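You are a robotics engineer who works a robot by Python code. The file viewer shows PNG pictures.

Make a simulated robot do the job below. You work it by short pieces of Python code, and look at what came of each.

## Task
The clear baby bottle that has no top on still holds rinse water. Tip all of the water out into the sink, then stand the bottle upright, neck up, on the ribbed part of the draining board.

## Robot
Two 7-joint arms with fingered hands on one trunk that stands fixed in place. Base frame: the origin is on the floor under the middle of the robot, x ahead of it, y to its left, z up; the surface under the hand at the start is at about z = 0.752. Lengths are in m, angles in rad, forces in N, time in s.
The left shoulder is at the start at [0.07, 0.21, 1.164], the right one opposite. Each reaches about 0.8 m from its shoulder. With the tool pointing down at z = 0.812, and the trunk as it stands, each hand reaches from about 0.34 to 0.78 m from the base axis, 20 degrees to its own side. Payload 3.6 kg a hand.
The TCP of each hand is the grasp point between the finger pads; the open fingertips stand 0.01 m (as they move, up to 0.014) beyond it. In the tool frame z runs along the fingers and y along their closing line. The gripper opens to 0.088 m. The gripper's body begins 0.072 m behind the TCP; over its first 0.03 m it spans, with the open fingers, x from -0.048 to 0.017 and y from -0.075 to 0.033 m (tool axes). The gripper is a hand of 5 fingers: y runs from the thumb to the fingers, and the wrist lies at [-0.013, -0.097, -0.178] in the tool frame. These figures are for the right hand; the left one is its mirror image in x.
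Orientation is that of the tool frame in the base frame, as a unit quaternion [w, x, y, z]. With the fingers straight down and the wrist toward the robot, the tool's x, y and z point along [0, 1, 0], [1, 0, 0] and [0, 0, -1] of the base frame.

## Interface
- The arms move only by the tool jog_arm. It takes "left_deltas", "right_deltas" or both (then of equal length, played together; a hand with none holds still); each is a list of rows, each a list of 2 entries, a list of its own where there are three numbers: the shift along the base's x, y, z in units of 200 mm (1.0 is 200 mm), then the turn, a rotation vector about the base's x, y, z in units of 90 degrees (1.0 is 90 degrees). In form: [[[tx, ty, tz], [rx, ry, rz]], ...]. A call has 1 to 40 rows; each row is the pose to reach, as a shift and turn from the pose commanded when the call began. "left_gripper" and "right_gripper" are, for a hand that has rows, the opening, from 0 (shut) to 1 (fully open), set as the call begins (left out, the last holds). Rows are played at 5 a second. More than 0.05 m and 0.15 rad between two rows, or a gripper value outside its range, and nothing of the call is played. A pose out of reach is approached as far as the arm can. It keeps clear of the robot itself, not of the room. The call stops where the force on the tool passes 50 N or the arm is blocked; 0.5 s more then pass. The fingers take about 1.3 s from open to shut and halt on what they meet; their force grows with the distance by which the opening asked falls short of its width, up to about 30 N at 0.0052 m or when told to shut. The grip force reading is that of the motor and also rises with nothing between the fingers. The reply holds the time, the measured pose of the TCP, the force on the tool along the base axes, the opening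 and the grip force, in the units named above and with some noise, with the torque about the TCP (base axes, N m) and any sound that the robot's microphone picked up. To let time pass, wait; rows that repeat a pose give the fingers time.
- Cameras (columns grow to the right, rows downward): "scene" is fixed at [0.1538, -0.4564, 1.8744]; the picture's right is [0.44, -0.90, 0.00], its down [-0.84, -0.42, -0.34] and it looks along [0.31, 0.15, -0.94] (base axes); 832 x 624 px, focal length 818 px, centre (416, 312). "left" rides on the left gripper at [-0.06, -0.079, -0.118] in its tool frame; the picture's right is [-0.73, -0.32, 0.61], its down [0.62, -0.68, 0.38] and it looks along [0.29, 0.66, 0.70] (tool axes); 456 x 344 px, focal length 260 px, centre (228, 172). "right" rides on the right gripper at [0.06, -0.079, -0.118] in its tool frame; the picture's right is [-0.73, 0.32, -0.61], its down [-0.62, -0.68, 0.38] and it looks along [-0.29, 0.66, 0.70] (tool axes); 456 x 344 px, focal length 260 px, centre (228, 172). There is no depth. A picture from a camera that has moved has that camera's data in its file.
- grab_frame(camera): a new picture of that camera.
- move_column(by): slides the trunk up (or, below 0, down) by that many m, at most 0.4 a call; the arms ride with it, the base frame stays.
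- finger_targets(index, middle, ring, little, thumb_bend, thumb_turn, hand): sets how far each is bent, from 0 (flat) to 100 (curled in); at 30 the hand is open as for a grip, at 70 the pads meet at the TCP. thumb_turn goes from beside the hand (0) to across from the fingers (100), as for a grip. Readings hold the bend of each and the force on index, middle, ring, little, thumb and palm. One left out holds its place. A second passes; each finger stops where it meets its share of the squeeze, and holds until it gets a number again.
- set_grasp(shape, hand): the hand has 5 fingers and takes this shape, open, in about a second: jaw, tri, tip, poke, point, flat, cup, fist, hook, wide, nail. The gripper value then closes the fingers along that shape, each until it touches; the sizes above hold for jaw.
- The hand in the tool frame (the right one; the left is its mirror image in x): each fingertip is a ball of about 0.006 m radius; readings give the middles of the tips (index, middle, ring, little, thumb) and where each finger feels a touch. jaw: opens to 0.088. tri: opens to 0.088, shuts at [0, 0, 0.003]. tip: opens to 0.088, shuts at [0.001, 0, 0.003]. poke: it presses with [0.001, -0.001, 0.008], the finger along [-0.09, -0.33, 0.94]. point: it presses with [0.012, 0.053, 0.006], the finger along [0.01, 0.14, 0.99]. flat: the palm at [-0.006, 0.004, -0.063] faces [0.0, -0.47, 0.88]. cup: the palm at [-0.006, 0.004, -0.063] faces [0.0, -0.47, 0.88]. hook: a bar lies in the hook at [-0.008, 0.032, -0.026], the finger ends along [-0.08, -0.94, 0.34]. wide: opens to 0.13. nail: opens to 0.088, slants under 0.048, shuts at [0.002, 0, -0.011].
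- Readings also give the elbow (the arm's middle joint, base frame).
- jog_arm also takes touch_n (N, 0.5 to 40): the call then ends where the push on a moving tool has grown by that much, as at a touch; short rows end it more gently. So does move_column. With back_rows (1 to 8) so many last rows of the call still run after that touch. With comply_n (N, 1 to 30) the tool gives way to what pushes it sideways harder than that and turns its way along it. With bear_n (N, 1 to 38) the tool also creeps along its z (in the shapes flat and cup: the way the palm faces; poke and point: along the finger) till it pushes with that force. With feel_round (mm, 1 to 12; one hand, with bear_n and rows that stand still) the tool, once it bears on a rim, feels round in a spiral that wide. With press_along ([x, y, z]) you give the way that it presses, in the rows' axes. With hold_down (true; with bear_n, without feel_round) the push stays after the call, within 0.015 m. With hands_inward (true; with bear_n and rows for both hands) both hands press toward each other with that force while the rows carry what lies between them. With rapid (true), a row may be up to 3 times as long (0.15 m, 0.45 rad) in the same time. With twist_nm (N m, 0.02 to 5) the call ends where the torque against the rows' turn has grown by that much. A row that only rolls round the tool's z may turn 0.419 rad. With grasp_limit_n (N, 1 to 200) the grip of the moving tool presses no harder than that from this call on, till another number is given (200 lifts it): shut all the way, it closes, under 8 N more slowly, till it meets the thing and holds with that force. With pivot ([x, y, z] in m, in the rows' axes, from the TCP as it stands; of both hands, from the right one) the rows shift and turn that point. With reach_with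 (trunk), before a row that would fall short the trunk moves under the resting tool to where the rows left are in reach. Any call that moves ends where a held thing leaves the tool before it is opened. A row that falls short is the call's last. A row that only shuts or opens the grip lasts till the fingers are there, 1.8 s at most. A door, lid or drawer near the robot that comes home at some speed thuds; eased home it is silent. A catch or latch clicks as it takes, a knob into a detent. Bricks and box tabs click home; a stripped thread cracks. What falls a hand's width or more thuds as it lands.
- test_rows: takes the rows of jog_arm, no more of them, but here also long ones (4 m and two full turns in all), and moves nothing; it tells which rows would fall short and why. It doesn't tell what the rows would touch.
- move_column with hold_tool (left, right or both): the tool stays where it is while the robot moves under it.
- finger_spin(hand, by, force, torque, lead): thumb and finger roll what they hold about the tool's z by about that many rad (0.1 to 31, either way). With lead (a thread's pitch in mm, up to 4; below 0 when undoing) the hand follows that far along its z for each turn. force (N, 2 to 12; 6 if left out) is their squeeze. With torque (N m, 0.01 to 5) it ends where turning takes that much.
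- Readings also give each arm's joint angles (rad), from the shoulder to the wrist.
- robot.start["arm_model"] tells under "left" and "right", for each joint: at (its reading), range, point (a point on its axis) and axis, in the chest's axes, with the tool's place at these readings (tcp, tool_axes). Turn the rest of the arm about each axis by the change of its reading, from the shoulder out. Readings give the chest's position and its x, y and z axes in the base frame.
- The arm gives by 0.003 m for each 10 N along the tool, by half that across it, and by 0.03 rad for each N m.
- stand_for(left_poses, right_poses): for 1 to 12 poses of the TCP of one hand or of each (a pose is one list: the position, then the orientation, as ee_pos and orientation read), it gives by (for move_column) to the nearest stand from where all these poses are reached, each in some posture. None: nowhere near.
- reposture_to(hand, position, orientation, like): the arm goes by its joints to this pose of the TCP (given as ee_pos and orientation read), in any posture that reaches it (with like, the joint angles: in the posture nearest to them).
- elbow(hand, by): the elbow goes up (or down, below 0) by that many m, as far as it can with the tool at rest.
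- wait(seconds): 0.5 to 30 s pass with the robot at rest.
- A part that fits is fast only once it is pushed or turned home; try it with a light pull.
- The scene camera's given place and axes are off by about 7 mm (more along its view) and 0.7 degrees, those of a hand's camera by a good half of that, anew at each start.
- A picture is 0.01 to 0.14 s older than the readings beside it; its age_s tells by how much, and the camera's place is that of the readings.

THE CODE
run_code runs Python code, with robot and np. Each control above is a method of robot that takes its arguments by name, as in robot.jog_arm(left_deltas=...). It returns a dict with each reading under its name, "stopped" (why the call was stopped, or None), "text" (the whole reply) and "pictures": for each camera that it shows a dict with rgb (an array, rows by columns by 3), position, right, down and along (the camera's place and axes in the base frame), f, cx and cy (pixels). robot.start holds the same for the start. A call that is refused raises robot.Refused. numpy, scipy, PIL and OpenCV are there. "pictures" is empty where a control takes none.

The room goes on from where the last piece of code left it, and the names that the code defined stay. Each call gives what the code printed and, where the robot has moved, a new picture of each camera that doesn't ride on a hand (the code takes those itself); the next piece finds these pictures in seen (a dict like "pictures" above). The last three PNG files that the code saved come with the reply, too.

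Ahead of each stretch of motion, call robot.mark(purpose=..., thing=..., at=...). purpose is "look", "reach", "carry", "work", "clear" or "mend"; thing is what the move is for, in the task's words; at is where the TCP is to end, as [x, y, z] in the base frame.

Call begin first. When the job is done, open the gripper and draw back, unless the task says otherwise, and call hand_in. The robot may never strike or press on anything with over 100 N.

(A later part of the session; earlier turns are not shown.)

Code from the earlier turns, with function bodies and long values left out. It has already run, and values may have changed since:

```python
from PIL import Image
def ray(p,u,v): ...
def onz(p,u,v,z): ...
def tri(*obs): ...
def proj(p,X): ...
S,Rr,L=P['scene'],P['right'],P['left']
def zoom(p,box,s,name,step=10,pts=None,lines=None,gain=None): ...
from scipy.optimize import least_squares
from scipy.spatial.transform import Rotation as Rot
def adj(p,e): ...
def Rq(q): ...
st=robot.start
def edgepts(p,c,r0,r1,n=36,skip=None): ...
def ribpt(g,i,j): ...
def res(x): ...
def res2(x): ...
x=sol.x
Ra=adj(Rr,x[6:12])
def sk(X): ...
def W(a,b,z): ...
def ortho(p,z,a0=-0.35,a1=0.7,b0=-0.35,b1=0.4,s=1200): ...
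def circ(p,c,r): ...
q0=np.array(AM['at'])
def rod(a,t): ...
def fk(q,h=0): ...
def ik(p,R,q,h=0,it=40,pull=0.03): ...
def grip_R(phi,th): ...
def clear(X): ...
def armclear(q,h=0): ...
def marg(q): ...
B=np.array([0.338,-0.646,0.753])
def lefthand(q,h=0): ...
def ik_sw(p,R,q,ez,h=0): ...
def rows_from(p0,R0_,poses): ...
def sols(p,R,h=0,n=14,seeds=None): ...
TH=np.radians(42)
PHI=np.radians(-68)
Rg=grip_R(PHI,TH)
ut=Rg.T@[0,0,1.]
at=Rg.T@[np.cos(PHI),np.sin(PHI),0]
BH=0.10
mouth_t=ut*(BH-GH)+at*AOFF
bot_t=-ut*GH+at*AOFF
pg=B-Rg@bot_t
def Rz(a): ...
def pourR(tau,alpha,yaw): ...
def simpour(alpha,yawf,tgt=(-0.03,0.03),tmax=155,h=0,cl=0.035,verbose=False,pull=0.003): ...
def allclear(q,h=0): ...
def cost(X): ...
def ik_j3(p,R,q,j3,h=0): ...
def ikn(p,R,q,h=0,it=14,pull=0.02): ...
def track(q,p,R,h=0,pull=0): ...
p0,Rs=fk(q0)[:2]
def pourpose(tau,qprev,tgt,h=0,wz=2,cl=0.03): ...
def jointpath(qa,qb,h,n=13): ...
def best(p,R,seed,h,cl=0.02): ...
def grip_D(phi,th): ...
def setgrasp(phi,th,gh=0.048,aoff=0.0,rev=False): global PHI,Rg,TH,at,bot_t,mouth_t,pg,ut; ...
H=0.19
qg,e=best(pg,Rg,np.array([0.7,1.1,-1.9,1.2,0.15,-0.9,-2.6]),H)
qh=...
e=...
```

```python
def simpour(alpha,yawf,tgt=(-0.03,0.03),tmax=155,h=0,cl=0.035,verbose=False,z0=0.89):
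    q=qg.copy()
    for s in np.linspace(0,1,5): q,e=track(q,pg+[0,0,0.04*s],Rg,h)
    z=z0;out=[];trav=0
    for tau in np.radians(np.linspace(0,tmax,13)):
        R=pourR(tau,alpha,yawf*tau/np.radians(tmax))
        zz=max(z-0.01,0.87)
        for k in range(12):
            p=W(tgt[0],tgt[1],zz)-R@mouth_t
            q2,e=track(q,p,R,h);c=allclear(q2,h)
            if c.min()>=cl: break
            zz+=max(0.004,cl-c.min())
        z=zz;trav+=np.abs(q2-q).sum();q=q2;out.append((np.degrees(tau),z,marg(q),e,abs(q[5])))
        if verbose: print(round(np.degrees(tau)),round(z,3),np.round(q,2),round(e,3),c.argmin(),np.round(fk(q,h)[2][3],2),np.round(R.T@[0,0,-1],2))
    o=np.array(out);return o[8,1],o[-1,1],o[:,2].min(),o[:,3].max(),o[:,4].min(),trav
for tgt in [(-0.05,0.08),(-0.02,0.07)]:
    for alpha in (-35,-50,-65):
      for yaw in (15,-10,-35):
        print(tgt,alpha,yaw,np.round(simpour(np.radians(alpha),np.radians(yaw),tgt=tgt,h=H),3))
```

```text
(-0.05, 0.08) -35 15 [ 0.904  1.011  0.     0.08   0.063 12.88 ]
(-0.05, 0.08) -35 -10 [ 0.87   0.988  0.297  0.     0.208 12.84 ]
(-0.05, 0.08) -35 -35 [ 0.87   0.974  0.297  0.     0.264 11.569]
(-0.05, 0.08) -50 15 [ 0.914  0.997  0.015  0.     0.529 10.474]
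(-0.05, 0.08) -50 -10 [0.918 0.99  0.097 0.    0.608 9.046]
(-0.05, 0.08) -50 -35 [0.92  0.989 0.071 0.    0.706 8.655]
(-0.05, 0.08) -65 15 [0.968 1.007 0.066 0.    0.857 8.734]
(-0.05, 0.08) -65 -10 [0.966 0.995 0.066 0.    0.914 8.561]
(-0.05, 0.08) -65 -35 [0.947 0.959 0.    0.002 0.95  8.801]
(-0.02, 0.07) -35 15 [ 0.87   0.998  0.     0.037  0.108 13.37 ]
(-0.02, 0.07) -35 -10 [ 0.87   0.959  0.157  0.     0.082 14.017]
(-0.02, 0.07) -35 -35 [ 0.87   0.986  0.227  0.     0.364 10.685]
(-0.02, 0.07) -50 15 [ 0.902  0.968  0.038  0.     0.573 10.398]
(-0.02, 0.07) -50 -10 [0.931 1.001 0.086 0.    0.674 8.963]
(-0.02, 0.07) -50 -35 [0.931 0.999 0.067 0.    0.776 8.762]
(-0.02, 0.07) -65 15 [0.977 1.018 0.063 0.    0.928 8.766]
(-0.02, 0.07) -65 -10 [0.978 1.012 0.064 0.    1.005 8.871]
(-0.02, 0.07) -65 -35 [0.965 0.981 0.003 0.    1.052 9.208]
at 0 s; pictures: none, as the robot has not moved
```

```python
print(simpour(np.radians(-40),np.radians(-30),tgt=(-0.04,0.08),h=H,verbose=True))
print(simpour(np.radians(-48),np.radians(-20),tgt=(-0.04,0.08),h=H,verbose=True))
print(simpour(np.radians(-30),np.radians(-50),tgt=(-0.04,0.08),h=H,verbose=True))
```

```text
0 0.9 [ 0.82  0.99 -1.95  1.17  0.32 -1.13 -2.6 ] 0.0 22 [ 0.2  -0.45  1.22] [-0.74  0.    0.67]
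13 0.902 [ 0.83  1.06 -1.92  1.25  0.31 -1.   -2.47] 0.0 22 [ 0.19 -0.47  1.23] [-0.74  0.22  0.63]
26 0.896 [ 0.8   1.11 -1.87  1.27  0.27 -0.85 -2.3 ] 0.0 22 [ 0.18 -0.47  1.24] [-0.7   0.43  0.57]
39 0.89 [ 0.75  1.14 -1.81  1.28  0.17 -0.7  -2.08] 0.0 1 [ 0.17 -0.48  1.24] [-0.62  0.62  0.47]
52 0.884 [ 0.67  1.16 -1.72  1.27 -0.02 -0.56 -1.78] 0.0 1 [ 0.16 -0.48  1.24] [-0.52  0.78  0.35]
65 0.878 [ 0.53  1.17 -1.56  1.23 -0.34 -0.47 -1.37] 0.0 1 [ 0.15 -0.48  1.23] [-0.38  0.9   0.22]
78 0.87 [ 0.35  1.14 -1.35  1.17 -0.78 -0.43 -0.88] 0.0 1 [ 0.13 -0.48  1.21] [-0.23  0.97  0.07]
90 0.87 [ 0.24  1.11 -1.21  1.12 -1.17 -0.49 -0.41] 0.0 13 [ 0.12 -0.47  1.2 ] [-0.06  0.99 -0.08]
103 0.874 [ 0.19  1.08 -1.17  1.07 -1.39 -0.63 -0.06] 0.0 13 [ 0.11 -0.47  1.19] [ 0.1   0.97 -0.23]
116 0.905 [ 0.14  1.13 -1.13  1.16 -1.41 -0.8   0.1 ] 0.0 13 [ 0.11 -0.48  1.2 ] [ 0.27  0.89 -0.37]
129 0.932 [ 0.1   1.16 -1.09  1.21 -1.41 -0.97  0.24] 0.0 13 [ 0.1  -0.48  1.21] [ 0.42  0.77 -0.48]
142 0.956 [ 0.02  1.14 -0.97  1.24 -1.43 -1.11  0.35] 0.0 13 [ 0.09 -0.48  1.21] [ 0.54  0.61 -0.58]
155 0.981 [-0.09  1.1  -0.75  1.26 -1.49 -1.21  0.44] 0.0 13 [ 0.08 -0.47  1.2 ] [ 0.64  0.42 -0.64]
(np.float64(0.874), np.float64(0.9805968977134055), np.float64(0.20021004288784638), np.float64(1.7252719243677724e-13), np.float64(0.4305507237991093), np.float64(9.963975976962223))
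0 0.9 [ 0.82  0.99 -1.95  1.17  0.32 -1.13 -2.6 ] 0.0 22 [ 0.2  -0.45  1.22] [-0.74  0.    0.67]
13 0.902 [ 0.82  1.05 -1.92  1.24  0.27 -1.01 -2.43] 0.0 22 [ 0.19 -0.46  1.23] [-0.76  0.22  0.61]
26 0.896 [ 0.78  1.09 -1.88  1.25  0.18 -0.87 -2.22] 0.0 22 [ 0.18 -0.47  1.23] [-0.74  0.42  0.52]
39 0.89 [ 0.73  1.11 -1.82  1.25  0.03 -0.75 -1.95] 0.0 2 [ 0.17 -0.47  1.23] [-0.68  0.61  0.41]
52 0.886 [ 0.65  1.13 -1.74  1.24 -0.19 -0.66 -1.63] 0.0 2 [ 0.16 -0.48  1.23] [-0.59  0.76  0.27]
65 0.88 [ 0.54  1.12 -1.63  1.2  -0.48 -0.61 -1.24] 0.0 2 [ 0.15 -0.47  1.22] [-0.47  0.88  0.12]
78 0.87 [ 0.44  1.08 -1.53  1.11 -0.8  -0.62 -0.82] 0.0 13 [ 0.14 -0.47  1.2 ] [-0.32  0.95 -0.03]
90 0.89 [ 0.38  1.13 -1.46  1.17 -0.99 -0.71 -0.52] 0.0 13 [ 0.13 -0.47  1.21] [-0.16  0.97 -0.18]
103 0.913 [ 0.35  1.17 -1.42  1.23 -1.1  -0.84 -0.28] 0.0 13 [ 0.12 -0.48  1.22] [ 0.01  0.94 -0.33]
116 0.932 [ 0.31  1.18 -1.38  1.25 -1.18 -0.98 -0.08] 0.0 13 [ 0.12 -0.48  1.22] [ 0.18  0.87 -0.46]
129 0.954 [ 0.24  1.19 -1.28  1.28 -1.23 -1.12  0.07] 0.0 13 [ 0.11 -0.48  1.22] [ 0.34  0.75 -0.56]
142 0.975 [ 0.13  1.17 -1.1   1.3  -1.29 -1.23  0.2 ] 0.0 13 [ 0.1  -0.48  1.22] [ 0.49  0.6  -0.64]
155 0.993 [-0.01  1.11 -0.85  1.3  -1.37 -1.3   0.31] 0.0 13 [ 0.09 -0.48  1.2 ] [ 0.61  0.41 -0.68]
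(np.float64(0.9129446120543534), np.float64(0.992991601771692), np.float64(0.11030704627188337), np.float64(6.886737011186827e-14), np.float64(0.6102057553481396), np.float64(9.119444873087597))
0 0.9 [ 0.82  0.99 -1.95  1.17  0.32 -1.13 -2.6 ] 0.0 22 [ 0.2  -0.45  1.22] [-0.74  0.    0.67]
13 0.902 [ 0.84  1.07 -1.91  1.25  0.38 -1.   -2.52] 0.0 22 [ 0.19 -0.47  1.23] [-0.71  0.22  0.66]
26 0.896 [ 0.83  1.12 -1.86  1.28  0.42 -0.84 -2.42] 0.0 22 [ 0.18 -0.47  1.24] [-0.65  0.43  0.62]
39 0.886 [ 0.79  1.14 -1.8   1.27  0.41 -0.66 -2.27] 0.0 1 [ 0.17 -0.48  1.24] [-0.55  0.62  0.55]
52 0.882 [ 0.73  1.18 -1.73  1.27  0.32 -0.5  -2.05] 0.0 1 [ 0.16 -0.48  1.25] [-0.42  0.78  0.46]
65 0.876 [ 0.58  1.2  -1.56  1.25  0.08 -0.35 -1.71] 0.0 1 [ 0.15 -0.49  1.24] [-0.28  0.9   0.33]
78 0.87 [ 0.29  1.17 -1.18  1.21 -0.36 -0.25 -1.26] 0.0 1 [ 0.12 -0.48  1.22] [-0.12  0.97  0.2 ]
90 0.87 [-0.08  1.04 -0.59  1.17 -0.9  -0.14 -0.86] 0.0 0 [ 0.08 -0.47  1.19] [0.05 1.   0.05]
103 0.87 [-0.2   0.59  0.22  1.12 -1.33  0.23 -0.98] 0.0 15 [ 0.05 -0.39  1.1 ] [ 0.22  0.97 -0.1 ]
116 0.891 [-0.18  0.43  0.47  1.16 -1.16  0.36 -1.21] 0.0 15 [ 0.05 -0.35  1.08] [ 0.37  0.89 -0.25]
129 0.922 [-0.16  0.31  0.64  1.24 -1.04  0.44 -1.3 ] 0.0 15 [ 0.05 -0.32  1.07] [ 0.51  0.77 -0.38]
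142 0.954 [-0.1   0.21  0.77  1.3  -0.93  0.52 -1.36] 0.0 15 [ 0.06 -0.29  1.06] [ 0.61  0.61 -0.5 ]
155 0.984 [-0.02  0.11  0.89  1.34 -0.82  0.61 -1.43] 0.0 15 [ 0.08 -0.27  1.05] [ 0.69  0.42 -0.58]
(np.float64(0.87), np.float64(0.9839068864648415), np.float64(0.2834580586411397), np.float64(5.502835611908311e-14), np.float64(0.13800250739342318), np.float64(12.866302577377375))
at 0 s; pictures: none, as the robot has not moved
```

```python
robot.mark(purpose="reach",thing="clear baby bottle with no top",at=[float(v) for v in pg])
r=robot.move_column(by=0.19,hold_tool="right")
print(r['text'])
```

```text
t: 3.4
left_ee_pos: [0.4034, -0.0817, 1.4445]
left_orientation: [-0.001, 0.707, 0.707, 0.0]
left_contact_force: [0.2, -0.3, 1.4]
left_moment: [0.0, 0.0, 0.0]
left_width: 0.0878
left_grasp_force: 0.1
left_shape: jaw
left_bend: [30.0, 30.0, 30.0, 30.0, 30.0, 97.0]
left_finger forces: [0.1, 0.0, 0.0, 0.0, 0.0, 0.0]
left_fingertips: [[-0.0048, 0.0494, 0.002], [0.0091, 0.0495, 0.0027], [0.0233, 0.0503, 0.0003], [0.036, 0.0482, -0.0159], [-0.0002, -0.0504, 0.0003]]
left_joint angles: [2.597, 0.115, -1.765, 1.635, 1.944, -1.41, 1.454]
left_elbow: [0.2347, 0.218, 1.614]
right_ee_pos: [0.3418, -0.3992, 1.2525]
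right_orientation: [-0.002, 0.707, 0.707, 0.001]
right_contact_force: [0.0, 0.0, 1.0]
right_moment: [0.0, 0.01, 0.03]
right_width: 0.0874
right_grasp_force: 0.1
right_shape: jaw
right_bend: [30.0, 30.0, 30.0, 30.0, 30.0, 97.0]
right_finger forces: [0.0, 0.1, 0.0, 0.0, 0.0, 0.0]
right_fingertips: [[0.005, 0.0494, 0.0011], [-0.0086, 0.0497, 0.003], [-0.0227, 0.0497, 0.0003], [-0.0355, 0.0481, -0.016], [0.0006, -0.0499, 0.0017]]
right_joint angles: [1.007, 2.121, -0.89, 2.382, -1.506, 0.892, -2.691]
right_elbow: [-0.0405, -0.4842, 1.4424]
trunk travel left (down, up): [-0.89, 0.05]
chest position: [0.0015, -0.0029, 1.3541]
chest axes: [[1.0, 0.0, -0.0012], [0.0, 1.0, 0.0017], [0.0012, -0.0017, 1.0]]
at 3 s; pictures: scene
```

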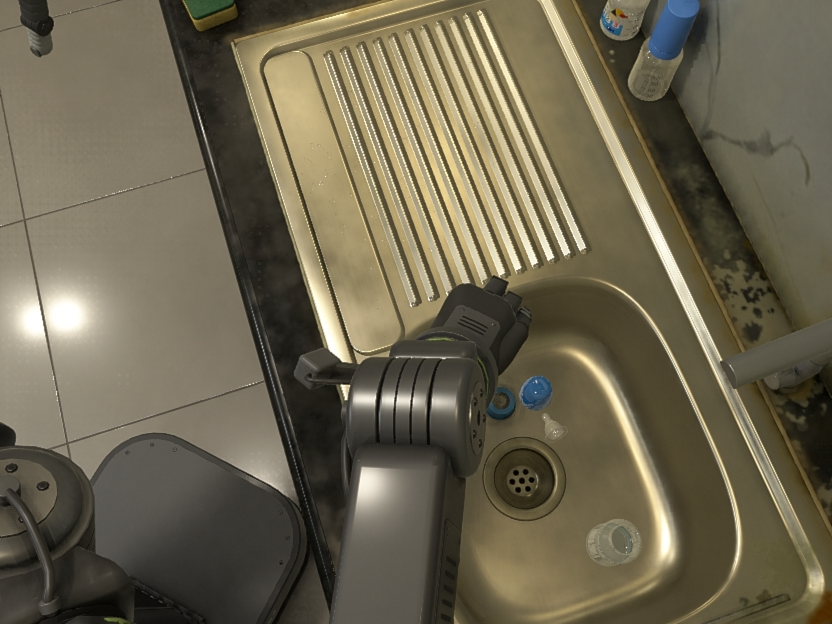

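```python
cur=r
qh=np.array(r['right_joint angles'])
Rst=Rq(st['right_orientation']);pst=np.array(st['right_ee_pos'])
camT={k:Rst.T@Ra[k] for k in('right','down','along')};camT['position']=Rst.T@(Ra['position']-pst)
def camat(p,R): 
    c={k:R@camT[k] for k in('right','down','along')};c['position']=p+R@camT['position'];c.update(f=259.9,cx=228.,cy=172.);return c
for off,phi,th in (([-0.06,0.05,0.125],-26,48),([-0.075,0.045,0.115],-24,48),([-0.05,0.04,0.135],-26,50)):
    pre=pg+off;Rp=grip_R(np.radians(phi),np.radians(th))
    qpre,e=best(pre,Rp,np.array([0.75,1.44,-1.88,1.76,0.12,-1.29,-2.55]),H);print(pre,np.round(qpre,2),e)
    c=camat(pre,Rp);print('bottle px',proj(c,B),proj(c,B+[0,0,0.1]))
    jointpath(qh,qpre,H,9)
    q=qpre.copy()
    for s in np.linspace(0.2,1,5):
        q,e=ikn(pre+(pg-pre)*s,Rot.from_rotvec(s*Rot.from_matrix(Rg@Rp.T).as_rotvec()).as_matrix()@Rp,q,H);print('   in',np.round(q,2),round(e,3),round(allclear(q,H)[:22].min(),3),allclear(q,H)[:22].argmin())
```

```text
[ 0.2821 -0.5988  0.926 ] [ 0.65  1.5  -1.8   1.81  0.06 -1.19 -2.66] 0.0004957792929407219
bottle px [179.4435 276.5429] [160.6781 230.0695]
0.0 [ 0.341 -0.398  1.255] [ 0.06 -0.1 ] off 0.0 0.199 2 0.156 [-0.04 -0.48  1.45] [-0.  0. -1.]
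0.12 [ 0.373 -0.359  1.236] [ 0.11 -0.1 ] off 0.05 0.207 2 0.161 [-0.02 -0.49  1.44] [ 0.06  0.35 -0.93]
0.25 [ 0.407 -0.344  1.224] [ 0.14 -0.09] off 0.09 0.196 8 0.181 [ 0.   -0.5   1.42] [ 0.17  0.62 -0.77]
0.38 [ 0.44  -0.356  1.205] [ 0.16 -0.06] off 0.12 0.162 8 0.214 [ 0.02 -0.51  1.41] [ 0.34  0.74 -0.58]
0.5 [ 0.463 -0.393  1.167] [ 0.15 -0.02] off 0.14 0.12 8 0.254 [ 0.04 -0.52  1.39] [ 0.55  0.71 -0.44]
0.62 [ 0.465 -0.445  1.108] [0.11 0.02] off 0.15 0.087 9 0.276 [ 0.06 -0.52  1.37] [ 0.73  0.55 -0.41]
0.75 [ 0.435 -0.503  1.038] [0.05 0.04] off 0.13 0.092 3 0.277 [ 0.07 -0.52  1.35] [ 0.82  0.3  -0.49]
0.88 [ 0.371 -0.557  0.972] [-0.03  0.03] off 0.08 0.12 4 0.278 [ 0.08 -0.52  1.33] [ 0.78  0.   -0.62]
1.0 [ 0.282 -0.599  0.926] [-0.12  0.  ] off 0.0 0.026 2 0.28 [ 0.09 -0.51  1.31] [ 0.6  -0.29 -0.74]
   in [ 0.65  1.41 -1.83  1.67  0.08 -1.16 -2.61] 0.0 0.026 4
   in [ 0.65  1.3  -1.85  1.52  0.1  -1.13 -2.57] 0.0 0.025 4
   in [ 0.63  1.2  -1.85  1.34  0.13 -1.08 -2.53] 0.0 0.024 2
   in [ 0.61  1.08 -1.85  1.14  0.17 -1.01 -2.51] 0.0 0.023 2
   in [ 0.57  0.94 -1.84  0.88  0.21 -0.91 -2.5 ] 0.0 0.018 1
[ 0.2671 -0.6038  0.916 ] [ 0.51  1.5  -1.73  1.78 -0.02 -1.15 -2.61] 0.0003960198976186105
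bottle px [165.922  276.7608] [141.9625 228.3032]
0.0 [ 0.341 -0.398  1.255] [ 0.06 -0.1 ] off 0.0 0.199 2 0.156 [-0.04 -0.48  1.45] [-0.  0. -1.]
0.12 [ 0.372 -0.362  1.233] [ 0.11 -0.1 ] off 0.05 0.204 2 0.163 [-0.02 -0.49  1.44] [ 0.05  0.34 -0.94]
0.25 [ 0.405 -0.347  1.217] [ 0.14 -0.09] off 0.09 0.191 8 0.184 [ 0.01 -0.5   1.43] [ 0.15  0.6  -0.78]
0.38 [ 0.437 -0.359  1.194] [ 0.15 -0.06] off 0.12 0.157 8 0.218 [ 0.03 -0.51  1.41] [ 0.32  0.73 -0.61]
0.5 [ 0.458 -0.395  1.153] [ 0.14 -0.02] off 0.14 0.118 8 0.26 [ 0.04 -0.52  1.39] [ 0.52  0.71 -0.48]
0.62 [ 0.456 -0.447  1.094] [0.11 0.02] off 0.15 0.089 9 0.275 [ 0.06 -0.52  1.38] [ 0.7   0.56 -0.45]
0.75 [ 0.424 -0.505  1.025] [0.04 0.03] off 0.13 0.105 3 0.276 [ 0.07 -0.52  1.35] [ 0.8   0.32 -0.51]
0.88 [ 0.358 -0.559  0.96 ] [-0.04  0.03] off 0.08 0.106 4 0.279 [ 0.08 -0.52  1.33] [ 0.77  0.02 -0.64]
1.0 [ 0.267 -0.604  0.916] [-0.14 -0.  ] off 0.0 0.009 4 0.282 [ 0.09 -0.51  1.31] [ 0.61 -0.27 -0.74]
   in [ 0.52  1.41 -1.73  1.65  0.01 -1.13 -2.59] 0.0 0.013 4
   in [ 0.53  1.31 -1.74  1.5   0.05 -1.11 -2.57] 0.0 0.015 4
   in [ 0.53  1.2  -1.73  1.33  0.08 -1.06 -2.55] 0.0 0.017 2
   in [ 0.52  1.08 -1.73  1.13  0.12 -1.01 -2.54] 0.0 0.019 2
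   in [ 0.51  0.94 -1.71  0.88  0.16 -0.92 -2.55] 0.0 0.018 1
[ 0.2921 -0.6088  0.936 ] [ 0.71  1.53 -1.81  1.8   0.12 -1.15 -2.76] 0.0005391155592979839
bottle px [184.2263 284.9287] [170.504  242.3254]
0.0 [ 0.341 -0.398  1.255] [ 0.06 -0.1 ] off 0.0 0.199 2 0.156 [-0.04 -0.48  1.45] [-0.  0. -1.]
0.12 [ 0.372 -0.36   1.238] [ 0.11 -0.1 ] off 0.05 0.207 2 0.161 [-0.02 -0.49  1.44] [ 0.06  0.35 -0.93]
0.25 [ 0.406 -0.346  1.229] [ 0.14 -0.09] off 0.09 0.197 8 0.179 [ 0.   -0.5   1.42] [ 0.18  0.61 -0.77]
0.38 [ 0.44  -0.36   1.212] [ 0.16 -0.06] off 0.11 0.161 8 0.214 [ 0.02 -0.51  1.41] [ 0.35  0.73 -0.59]
0.5 [ 0.465 -0.398  1.177] [ 0.15 -0.01] off 0.14 0.116 8 0.253 [ 0.04 -0.51  1.39] [ 0.55  0.7  -0.45]
0.62 [ 0.468 -0.453  1.121] [0.11 0.03] off 0.15 0.078 9 0.277 [ 0.05 -0.52  1.38] [ 0.73  0.54 -0.42]
0.75 [ 0.44  -0.512  1.051] [0.05 0.05] off 0.13 0.074 3 0.277 [ 0.07 -0.52  1.36] [ 0.82  0.29 -0.5 ]
0.88 [ 0.38  -0.566  0.984] [-0.03  0.05] off 0.08 0.125 4 0.278 [ 0.08 -0.52  1.34] [ 0.77  0.   -0.64]
1.0 [ 0.292 -0.609  0.936] [-0.12  0.02] off 0.0 0.028 2 0.279 [ 0.09 -0.52  1.32] [ 0.58 -0.28 -0.77]
   in [ 0.73  1.43 -1.86  1.66  0.13 -1.13 -2.69] 0.0 0.026 4
   in [ 0.73  1.32 -1.91  1.51  0.14 -1.1  -2.61] 0.0 0.026 2
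   in [ 0.7   1.2  -1.92  1.34  0.16 -1.06 -2.55] 0.0 0.024 2
   in [ 0.66  1.08 -1.92  1.14  0.2  -1.   -2.5 ] 0.0 0.023 2
   in [ 0.6   0.93 -1.91  0.88  0.24 -0.91 -2.47] 0.0 0.018 1
at 3 s; pictures: none, as the robot has not moved
```

```python
for off,phi,th in (([-0.065,0.075,0.115],-32,50),([-0.07,0.08,0.105],-34,48),([-0.075,0.075,0.11],-30,48)):
    pre=pg+off;Rp=grip_R(np.radians(phi),np.radians(th))
    qpre,e=best(pre,Rp,np.array([0.75,1.44,-1.88,1.76,0.12,-1.29,-2.55]),H);print(pre,np.round(qpre,2),e)
    c=camat(pre,Rp);print('bottle px',proj(c,B),proj(c,B+[0,0,0.1]))
    jointpath(qh,qpre,H,9)
    q=qpre.copy()
    for s in np.linspace(0.2,1,5):
        q,e=ikn(pre+(pg-pre)*s,Rot.from_rotvec(s*Rot.from_matrix(Rg@Rp.T).as_rotvec()).as_matrix()@Rp,q,H);print('   in',np.round(q,2),round(e,3),round(allclear(q,H)[:22].min(),3),allclear(q,H)[:22].argmin())
```

```text
[ 0.2771 -0.5738  0.916 ] [ 0.82  1.44 -1.97  1.84  0.19 -1.3  -2.63] 0.0008421992457382274
bottle px [162.9533 256.5795] [142.8455 205.7834]
0.0 [ 0.341 -0.398  1.255] [ 0.06 -0.1 ] off 0.0 0.199 2 0.156 [-0.04 -0.48  1.45] [-0.  0. -1.]
0.12 [ 0.374 -0.353  1.237] [ 0.11 -0.11] off 0.06 0.212 2 0.16 [-0.02 -0.5   1.43] [ 0.07  0.39 -0.92]
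0.25 [ 0.41  -0.334  1.228] [ 0.15 -0.1 ] off 0.1 0.202 8 0.178 [ 0.   -0.51  1.42] [ 0.19  0.66 -0.72]
0.38 [ 0.446 -0.346  1.21 ] [ 0.17 -0.06] off 0.13 0.169 8 0.211 [ 0.03 -0.51  1.4 ] [ 0.37  0.78 -0.51]
0.5 [ 0.471 -0.383  1.169] [ 0.16 -0.02] off 0.15 0.13 8 0.251 [ 0.05 -0.52  1.38] [ 0.59  0.72 -0.36]
0.62 [ 0.471 -0.435  1.104] [0.13 0.02] off 0.16 0.098 9 0.277 [ 0.06 -0.52  1.36] [ 0.77  0.53 -0.35]
0.75 [ 0.438 -0.489  1.027] [0.06 0.03] off 0.14 0.113 3 0.277 [ 0.08 -0.52  1.34] [ 0.85  0.25 -0.47]
0.88 [ 0.369 -0.537  0.958] [-0.02  0.02] off 0.08 0.105 11 0.277 [ 0.1  -0.52  1.32] [ 0.77 -0.05 -0.64]
1.0 [ 0.277 -0.574  0.916] [-0.11 -0.02] off 0.0 0.039 4 0.277 [ 0.11 -0.51  1.3 ] [ 0.55 -0.34 -0.77]
   in [ 0.83  1.35 -2.01  1.7   0.2  -1.25 -2.58] 0.0 0.038 2
   in [ 0.81  1.26 -2.04  1.54  0.21 -1.18 -2.53] 0.0 0.034 2
   in [ 0.78  1.16 -2.06  1.36  0.23 -1.1  -2.48] 0.0 0.023 13
   in [ 0.73  1.05 -2.06  1.15  0.26 -1.01 -2.44] 0.0 0.021 13
   in [ 0.66  0.91 -2.05  0.88  0.3  -0.9  -2.42] 0.0 0.018 1
[ 0.2721 -0.5688  0.906 ] [ 0.81  1.39 -2.    1.82  0.19 -1.34 -2.54] 0.0010347235566774764
bottle px [159.2252 254.6773] [134.0422 201.088 ]
0.0 [ 0.341 -0.398  1.255] [ 0.06 -0.1 ] off 0.0 0.199 2 0.156 [-0.04 -0.48  1.45] [-0.  0. -1.]
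0.12 [ 0.376 -0.352  1.236] [ 0.12 -0.11] off 0.06 0.212 4 0.16 [-0.02 -0.5   1.43] [ 0.07  0.4  -0.92]
0.25 [ 0.413 -0.333  1.226] [ 0.16 -0.1 ] off 0.1 0.2 8 0.179 [ 0.01 -0.51  1.41] [ 0.19  0.68 -0.71]
0.38 [ 0.449 -0.345  1.205] [ 0.17 -0.06] off 0.13 0.168 8 0.213 [ 0.03 -0.51  1.4 ] [ 0.38  0.79 -0.48]
0.5 [ 0.474 -0.382  1.161] [ 0.17 -0.02] off 0.15 0.132 8 0.255 [ 0.05 -0.52  1.38] [ 0.6   0.72 -0.34]
0.62 [ 0.473 -0.433  1.092] [0.13 0.02] off 0.16 0.104 9 0.277 [ 0.07 -0.52  1.35] [ 0.79  0.52 -0.33]
0.75 [ 0.436 -0.486  1.013] [0.07 0.03] off 0.14 0.129 3 0.277 [ 0.09 -0.52  1.33] [ 0.86  0.24 -0.46]
0.88 [ 0.365 -0.533  0.944] [-0.02  0.01] off 0.08 0.09 11 0.277 [ 0.11 -0.51  1.31] [ 0.78 -0.07 -0.63]
1.0 [ 0.272 -0.569  0.906] [-0.11 -0.03] off 0.0 0.037 4 0.277 [ 0.12 -0.51  1.29] [ 0.56 -0.37 -0.74]
   in [ 0.81  1.31 -2.03  1.67  0.2  -1.28 -2.51] 0.0 0.033 12
   in [ 0.8   1.23 -2.06  1.52  0.22 -1.2  -2.47] 0.0 0.027 13
   in [ 0.78  1.13 -2.08  1.34  0.24 -1.11 -2.44] 0.0 0.016 13
   in [ 0.74  1.03 -2.08  1.14  0.26 -1.02 -2.42] 0.0 0.018 13
   in [ 0.67  0.91 -2.07  0.88  0.31 -0.89 -2.41] 0.0 0.018 1
[ 0.2671 -0.5738  0.911 ] [ 0.68  1.44 -1.89  1.84  0.1  -1.3  -2.57] 0.0008521736692571133
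bottle px [160.3708 256.8306] [135.9116 204.6941]
0.0 [ 0.341 -0.398  1.255] [ 0.06 -0.1 ] off 0.0 0.199 2 0.156 [-0.04 -0.48  1.45] [-0.  0. -1.]
0.12 [ 0.374 -0.354  1.235] [ 0.11 -0.11] off 0.06 0.211 2 0.16 [-0.02 -0.5   1.43] [ 0.06  0.38 -0.92]
0.25 [ 0.409 -0.335  1.223] [ 0.15 -0.1 ] off 0.1 0.2 8 0.179 [ 0.01 -0.51  1.42] [ 0.18  0.65 -0.74]
0.38 [ 0.443 -0.346  1.203] [ 0.17 -0.06] off 0.13 0.168 8 0.211 [ 0.03 -0.51  1.4 ] [ 0.36  0.77 -0.53]
0.5 [ 0.467 -0.382  1.161] [ 0.16 -0.02] off 0.15 0.131 8 0.252 [ 0.05 -0.52  1.38] [ 0.57  0.72 -0.39]
0.62 [ 0.465 -0.433  1.096] [0.12 0.01] off 0.16 0.102 9 0.277 [ 0.07 -0.52  1.36] [ 0.76  0.54 -0.37]
0.75 [ 0.43  -0.487  1.021] [0.06 0.03] off 0.14 0.12 3 0.277 [ 0.08 -0.52  1.34] [ 0.84  0.27 -0.47]
0.88 [ 0.36  -0.536  0.953] [-0.02  0.01] off 0.08 0.095 11 0.278 [ 0.09 -0.52  1.32] [ 0.78 -0.04 -0.62]
1.0 [ 0.267 -0.574  0.911] [-0.12 -0.03] off 0.0 0.029 4 0.28 [ 0.11 -0.51  1.3 ] [ 0.58 -0.33 -0.74]
   in [ 0.68  1.36 -1.9   1.69  0.12 -1.25 -2.55] 0.0 0.031 2
   in [ 0.68  1.27 -1.91  1.53  0.14 -1.19 -2.52] 0.0 0.027 12
   in [ 0.67  1.17 -1.92  1.35  0.17 -1.11 -2.49] 0.0 0.016 13
   in [ 0.64  1.06 -1.92  1.15  0.2  -1.02 -2.47] 0.0 0.018 13
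   in [ 0.6   0.93 -1.91  0.88  0.24 -0.91 -2.47] 0.0 0.018 1
at 3 s; pictures: none, as the robot has not moved
```

```python
def quat(R):
    q=Rot.from_matrix(R).as_quat();return [float(q[3]),float(q[0]),float(q[1]),float(q[2])]
def show(r,keys=('t','right_ee_pos','right_orientation','right_contact_force','right_moment','right_width','right_grasp_force','right_bend','right_finger forces','right_joint angles','right_elbow','chest position')):
    print('stopped:',r['stopped'])
    for k in keys: print(k,r.get(k))
    for k in r:
        if k not in st and k not in keys: print('  +',k,r[k])
pre=pg+[-0.06,0.07,0.12];Rp=grip_R(np.radians(-29),np.radians(51))
qpre,e=best(pre,Rp,np.array([0.75,1.44,-1.88,1.76,0.12,-1.29,-2.55]),H);print(pre,np.round(qpre,2),e)
r=robot.reposture_to(hand="right",position=[float(v) for v in pre],orientation=quat(Rp),like=[float(v) for v in qpre])
cur=r;show(r)
P1=robot.grab_frame(camera='right')['pictures']['right']
Image.fromarray(P1['rgb']).resize((1368,1032),Image.LANCZOS).save('a.png')
```

```text
[ 0.2821 -0.5788  0.921 ] [ 0.81  1.47 -1.94  1.84  0.17 -1.26 -2.7 ] 0.000681637434077367
stopped: None
t 7.0
right_ee_pos [0.2821, -0.5799, 0.9214]
right_orientation [0.083, 0.912, -0.235, 0.325]
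right_contact_force [-0.2, -0.4, 0.8]
right_moment [0.0, 0.0, 0.0]
right_width 0.0879
right_grasp_force 0.2
right_bend [30.0, 30.0, 30.0, 30.0, 30.0, 97.0]
right_finger forces [0.0, 0.1, 0.0, 0.0, 0.0, 0.0]
right_joint angles [0.677, 1.475, -1.803, 1.854, 0.154, -1.271, -2.705]
right_elbow [0.1007, -0.5119, 1.3069]
chest position [0.0025, -0.0022, 1.3559]
at 7 s; pictures: scene, a.png
```

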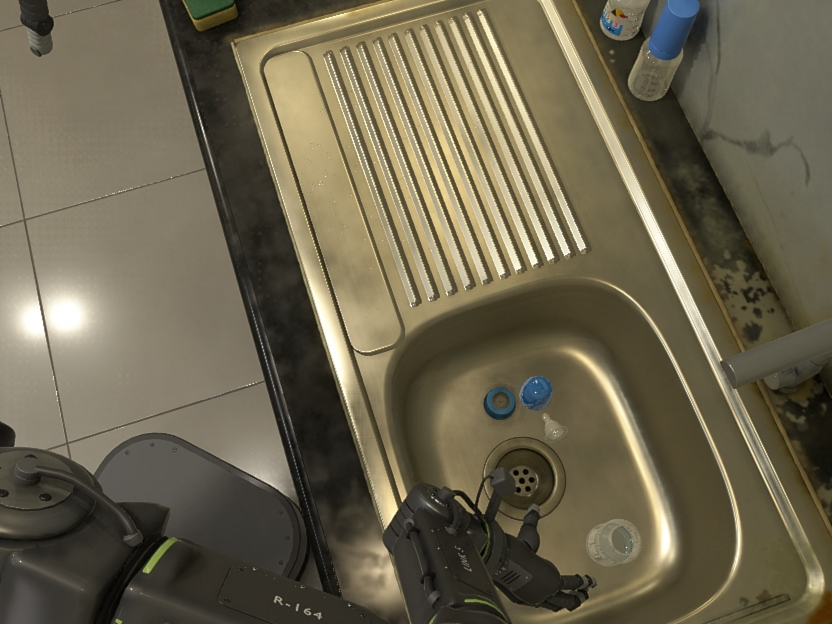

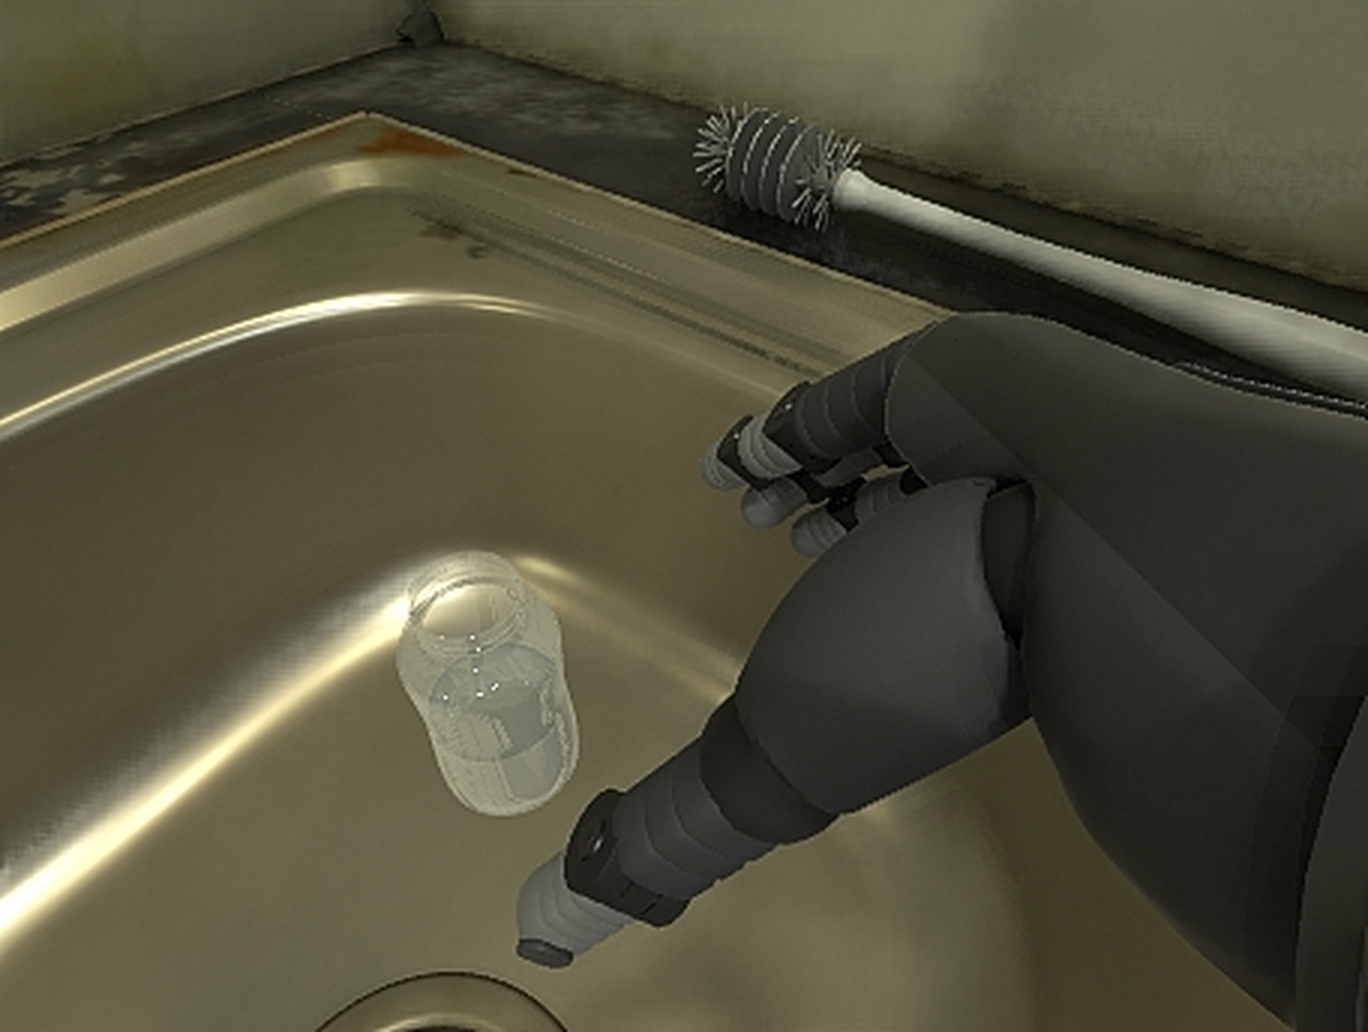

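```python
def handcam(p):
    # apply the fitted mount error to a right-hand picture
    M0=np.stack([Rr['right'],Rr['down'],Rr['along']],1);Ma=np.stack([Ra['right'],Ra['down'],Ra['along']],1)
    M=np.stack([p['right'],p['down'],p['along']],1);Mn=M@(M0.T@Ma)
    q=dict(p);q['right'],q['down'],q['along']=Mn.T;q['position']=p['position']+M@(M0.T@(Ra['position']-Rr['position']));return q
P1a=handcam(P1);print(P1a['position'])
for u,v in [(145,14),(300,55),(440,92)]: print('wall',sk(onz(P1a,u,v,0.908)))
print('brush',sk(onz(P1a,258,55,0.93)),sk(onz(P1a,440,118,0.915)),'corner',sk(onz(P1a,122,37.5,0.911)))
zoom(P1,(120,170,210,280),10,'a.png',gain=1,lines=[circ(P1a,B,0.028),circ(P1a,B+[0,0,0.065],0.028),circ(P1a,B+[0,0,0.10],0.018)])
zoom(P1,(120,170,210,280),10,'b.png',gain=1)
S1=seen['scene']
zoom(S1,(570,500,660,590),11,'c.png',gain=1)
```

```text
[ 0.2982 -0.4958  1.0493]
wall [-0.3776  0.3566  0.908 ]
wall [-0.3813  0.0633  0.908 ]
wall [-0.3834 -0.1     0.908 ]
brush [-0.2997  0.0817  0.93  ] [-0.3131 -0.1034  0.915 ] corner [-0.2755  0.2908  0.911 ]
at 7 s; pictures: a.png, b.png, c.png
```

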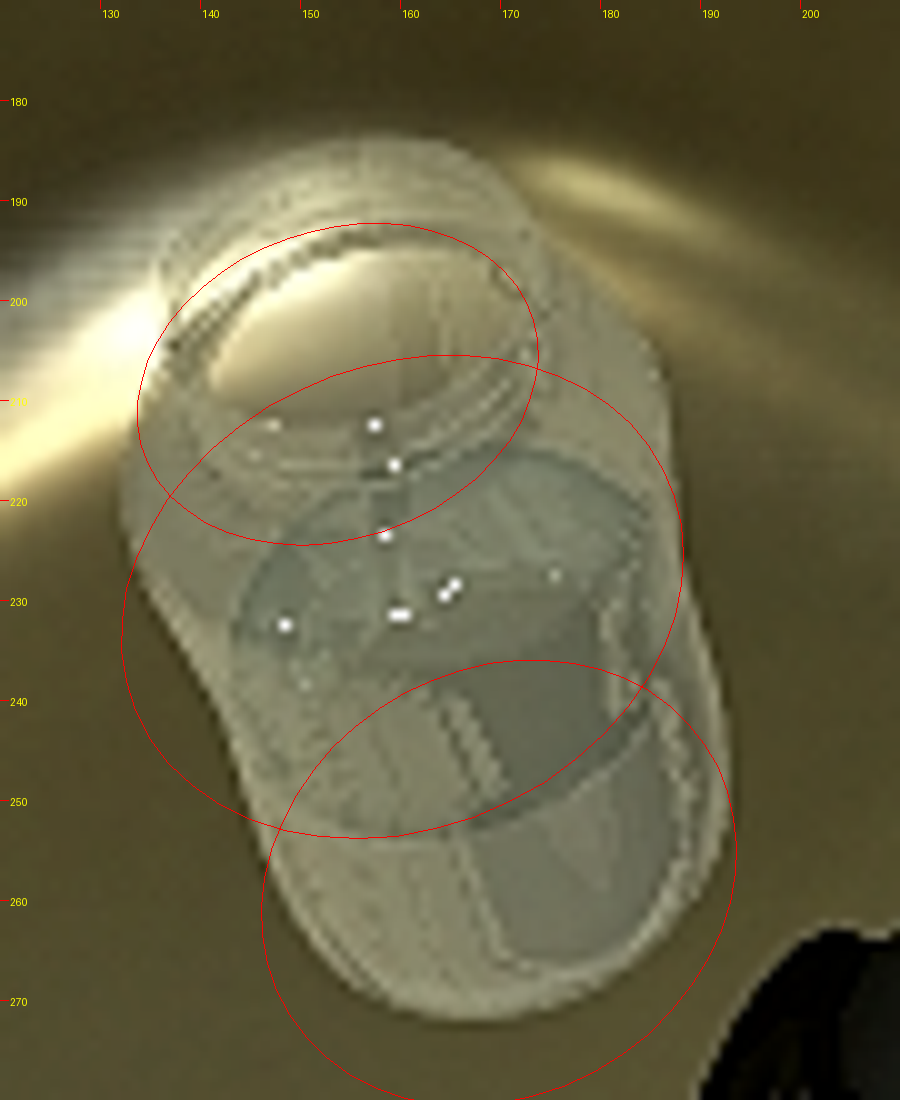

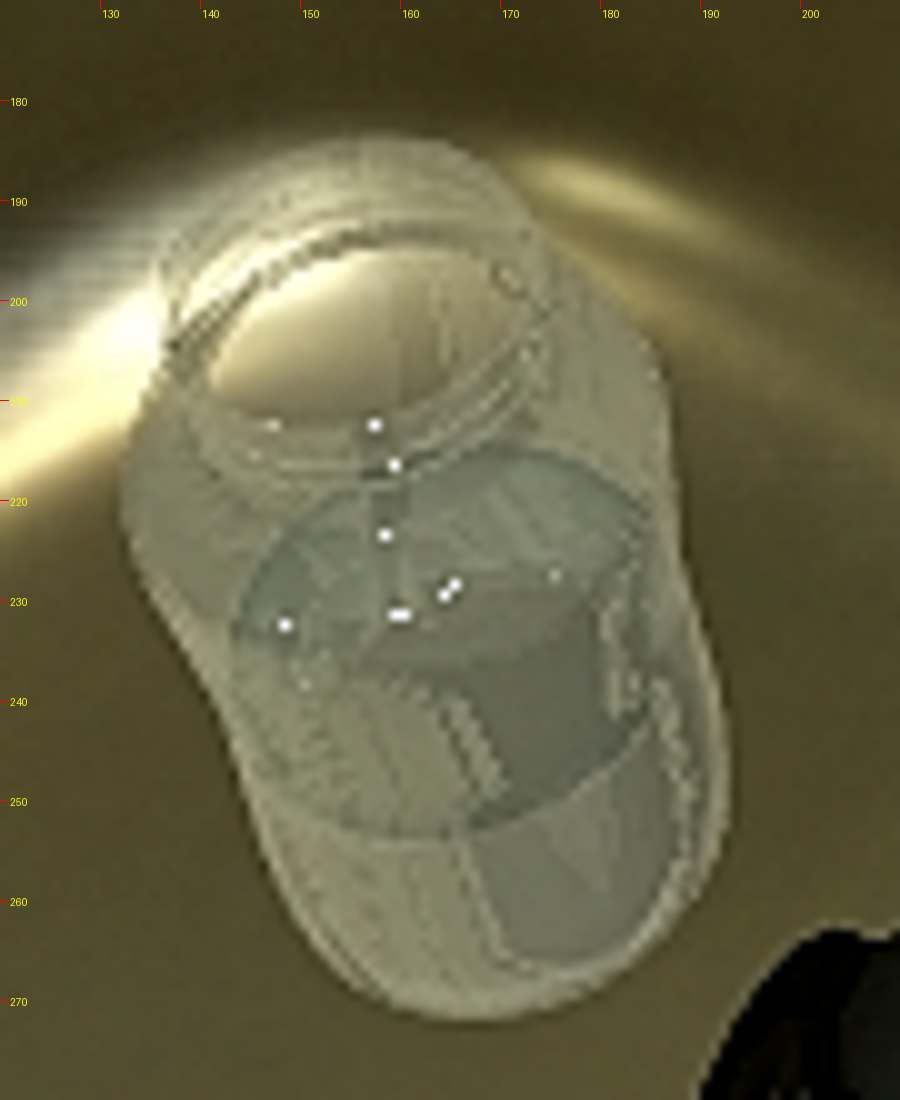

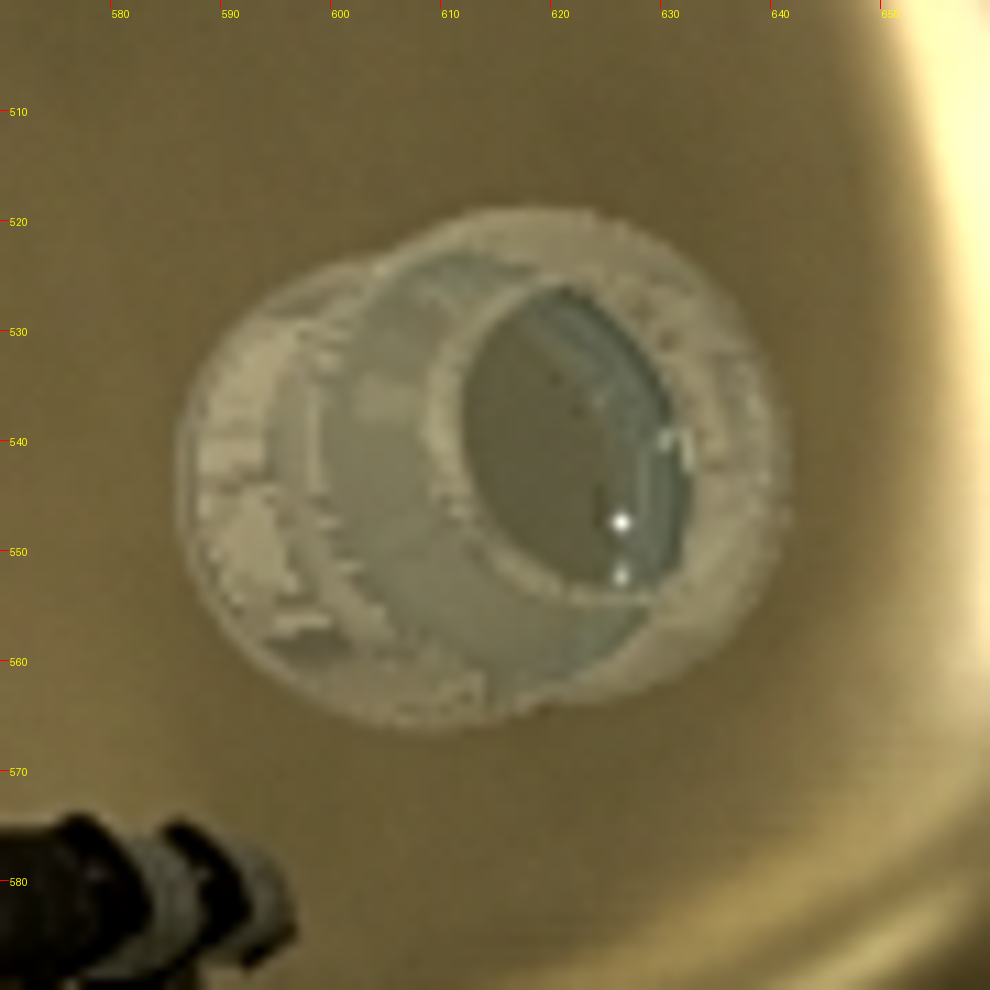

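```python
def mount(p,e):
    Re=adj(Rr,e)
    M0=np.stack([Rr['right'],Rr['down'],Rr['along']],1);Ma=np.stack([Re['right'],Re['down'],Re['along']],1)
    M=np.stack([p['right'],p['down'],p['along']],1);Mn=M@(M0.T@Ma)
    q=dict(p);q['right'],q['down'],q['along']=Mn.T;q['position']=p['position']+M@(M0.T@(Re['position']-Rr['position']));return q
obsH={'mo':[(136,197),(140,191),(150,185.3),(158,183.3),(165,184.3),(171,188.5),(174.5,194)],'mi':[(141,209),(147,212),(157,212),(165,208.5),(171,202)],
'w':[(143,233),(146,225.5),(155,218.5),(169,214.3),(178,216),(184.5,221.5),(185,241),(177,248),(166,253.3),(156,253.3),(149,250)],
'b':[(151,264),(158,270),(168,272.2),(178,269.5),(187,263)],'l':[(146.5,255),(193.2,248)],'u':[(132,220),(133.5,211),(134,227),(186.5,208),(183,201.5)]}
obsS={'b':[(585.8,543),(588,533),(588.5,555)],'l':[(602,523.5),(603,566),(611,566.3)],'u':[(608,521.3),(618,518.6),(628,521.5),(636,527.5),(635,558),(628,562.5)],
'mi':[(612,538),(614.5,530.5),(620,526),(613.5,546.5),(619,552),(627,554)],'w':[(599,540),(602,529),(611,522.7),(621,526),(630,536),(632.7,545),(629,555),(618,562.3),(607,557)]}
nx=len(x)
def res3(y):
    xx=y[:nx];b=y[nx:];r=list(res2(xx))
    Cs=adj(S,xx[:6]);Ch=adj(mount(P1,xx[6:12]),b[13:19])
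    r+=list(b[13:16]/0.001)+list(b[16:19]/0.002)
    cir={'b':(b[2],b[3]),'l':(b[2]+0.01,b[4]),'w':(b[5],b[6]),'u':(b[7],b[8]),'mo':(b[9],b[10]),'mi':(b[9],b[11])}
    for C,ob,sg in((Cs,obsS,0.001),(Ch,obsH,0.0007)):
        for k,L_ in ob.items():
            for u,v in L_: r.append((np.linalg.norm(onz(C,u,v,cir[k][0])[:2]-b[:2])-cir[k][1])/sg)
    dc=xx[-4:]
    for u,v in [(107,342.5),(125,329.5),(150,323.8),(172,329),(188,342.5)]: r.append((np.linalg.norm(onz(Ch,u,v,dc[2])-dc[:3])-dc[3])/0.001)
    r.append((b[3]-b[4]+0.001)/0.001);r.append(b[12])
    return np.array(r)
y0=np.concatenate([x,[0.338,-0.646,0.76,0.027,0.028,0.79,0.024,0.82,0.027,0.85,0.018,0.017,0],np.zeros(6)])
so=least_squares(res3,y0,loss='soft_l1');y=so.x;sd=np.sqrt(np.diag(np.linalg.inv(so.jac.T@so.jac)))
b=y[nx:];print(so.cost,'\n',b,'\n',sd[nx:],'\n',y[:18].reshape(3,6),y[18:25],y[nx-4:nx])
Ch=adj(mount(P1,y[6:12]),b[13:19]);Cs=adj(S,y[:6])
cs=[(b[2],b[3]),(b[2]+.01,b[4]),(b[5],b[6]),(b[7],b[8]),(b[9],b[10])]
zoom(P1,(120,170,210,280),8,'a.png',gain=1,lines=[circ(Ch,[b[0],b[1],z],r_) for z,r_ in cs])
zoom(S1,(570,500,660,590),9,'b.png',gain=1,lines=[circ(Cs,[b[0],b[1],z],r_) for z,r_ in cs])
Rc=Rq(cur['right_orientation']);tips=[np.array(cur['right_ee_pos'])+Rc@np.array(t) for t in cur['right_fingertips']]
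zoom(S1,(480,460,620,624),7,'c.png',gain=1,pts=[proj(Cs,t) for t in tips]+[proj(Cs,Ch['position'])])
```

```text
38.6793763765958 
 [ 0.3347 -0.6518  0.7489  0.0273  0.0281  0.7908  0.0246  0.828   0.027
  0.8538  0.0181  0.0164 -0.     -0.      0.0002 -0.0001  0.0004  0.
 -0.0001] 
 [0.0013 0.0019 0.0039 0.0007 0.0005 0.0032 0.0003 0.0033 0.0004 0.0029
 0.0006 0.0005 1.     0.001  0.001  0.001  0.002  0.0019 0.002 ] 
 [[ 0.0022  0.0007  0.0139 -0.0026  0.0055  0.0032]
 [-0.0028 -0.0019 -0.     -0.0059  0.0041 -0.0032]
 [-0.      0.0003  0.0003  0.0001 -0.0011 -0.0005]] [ 0.4818 -0.2931  0.8999  0.7782  0.0236  0.4037  0.0003] [ 0.3662 -0.517   0.7528  0.0566]
at 7 s; pictures: a.png, b.png, c.png
```

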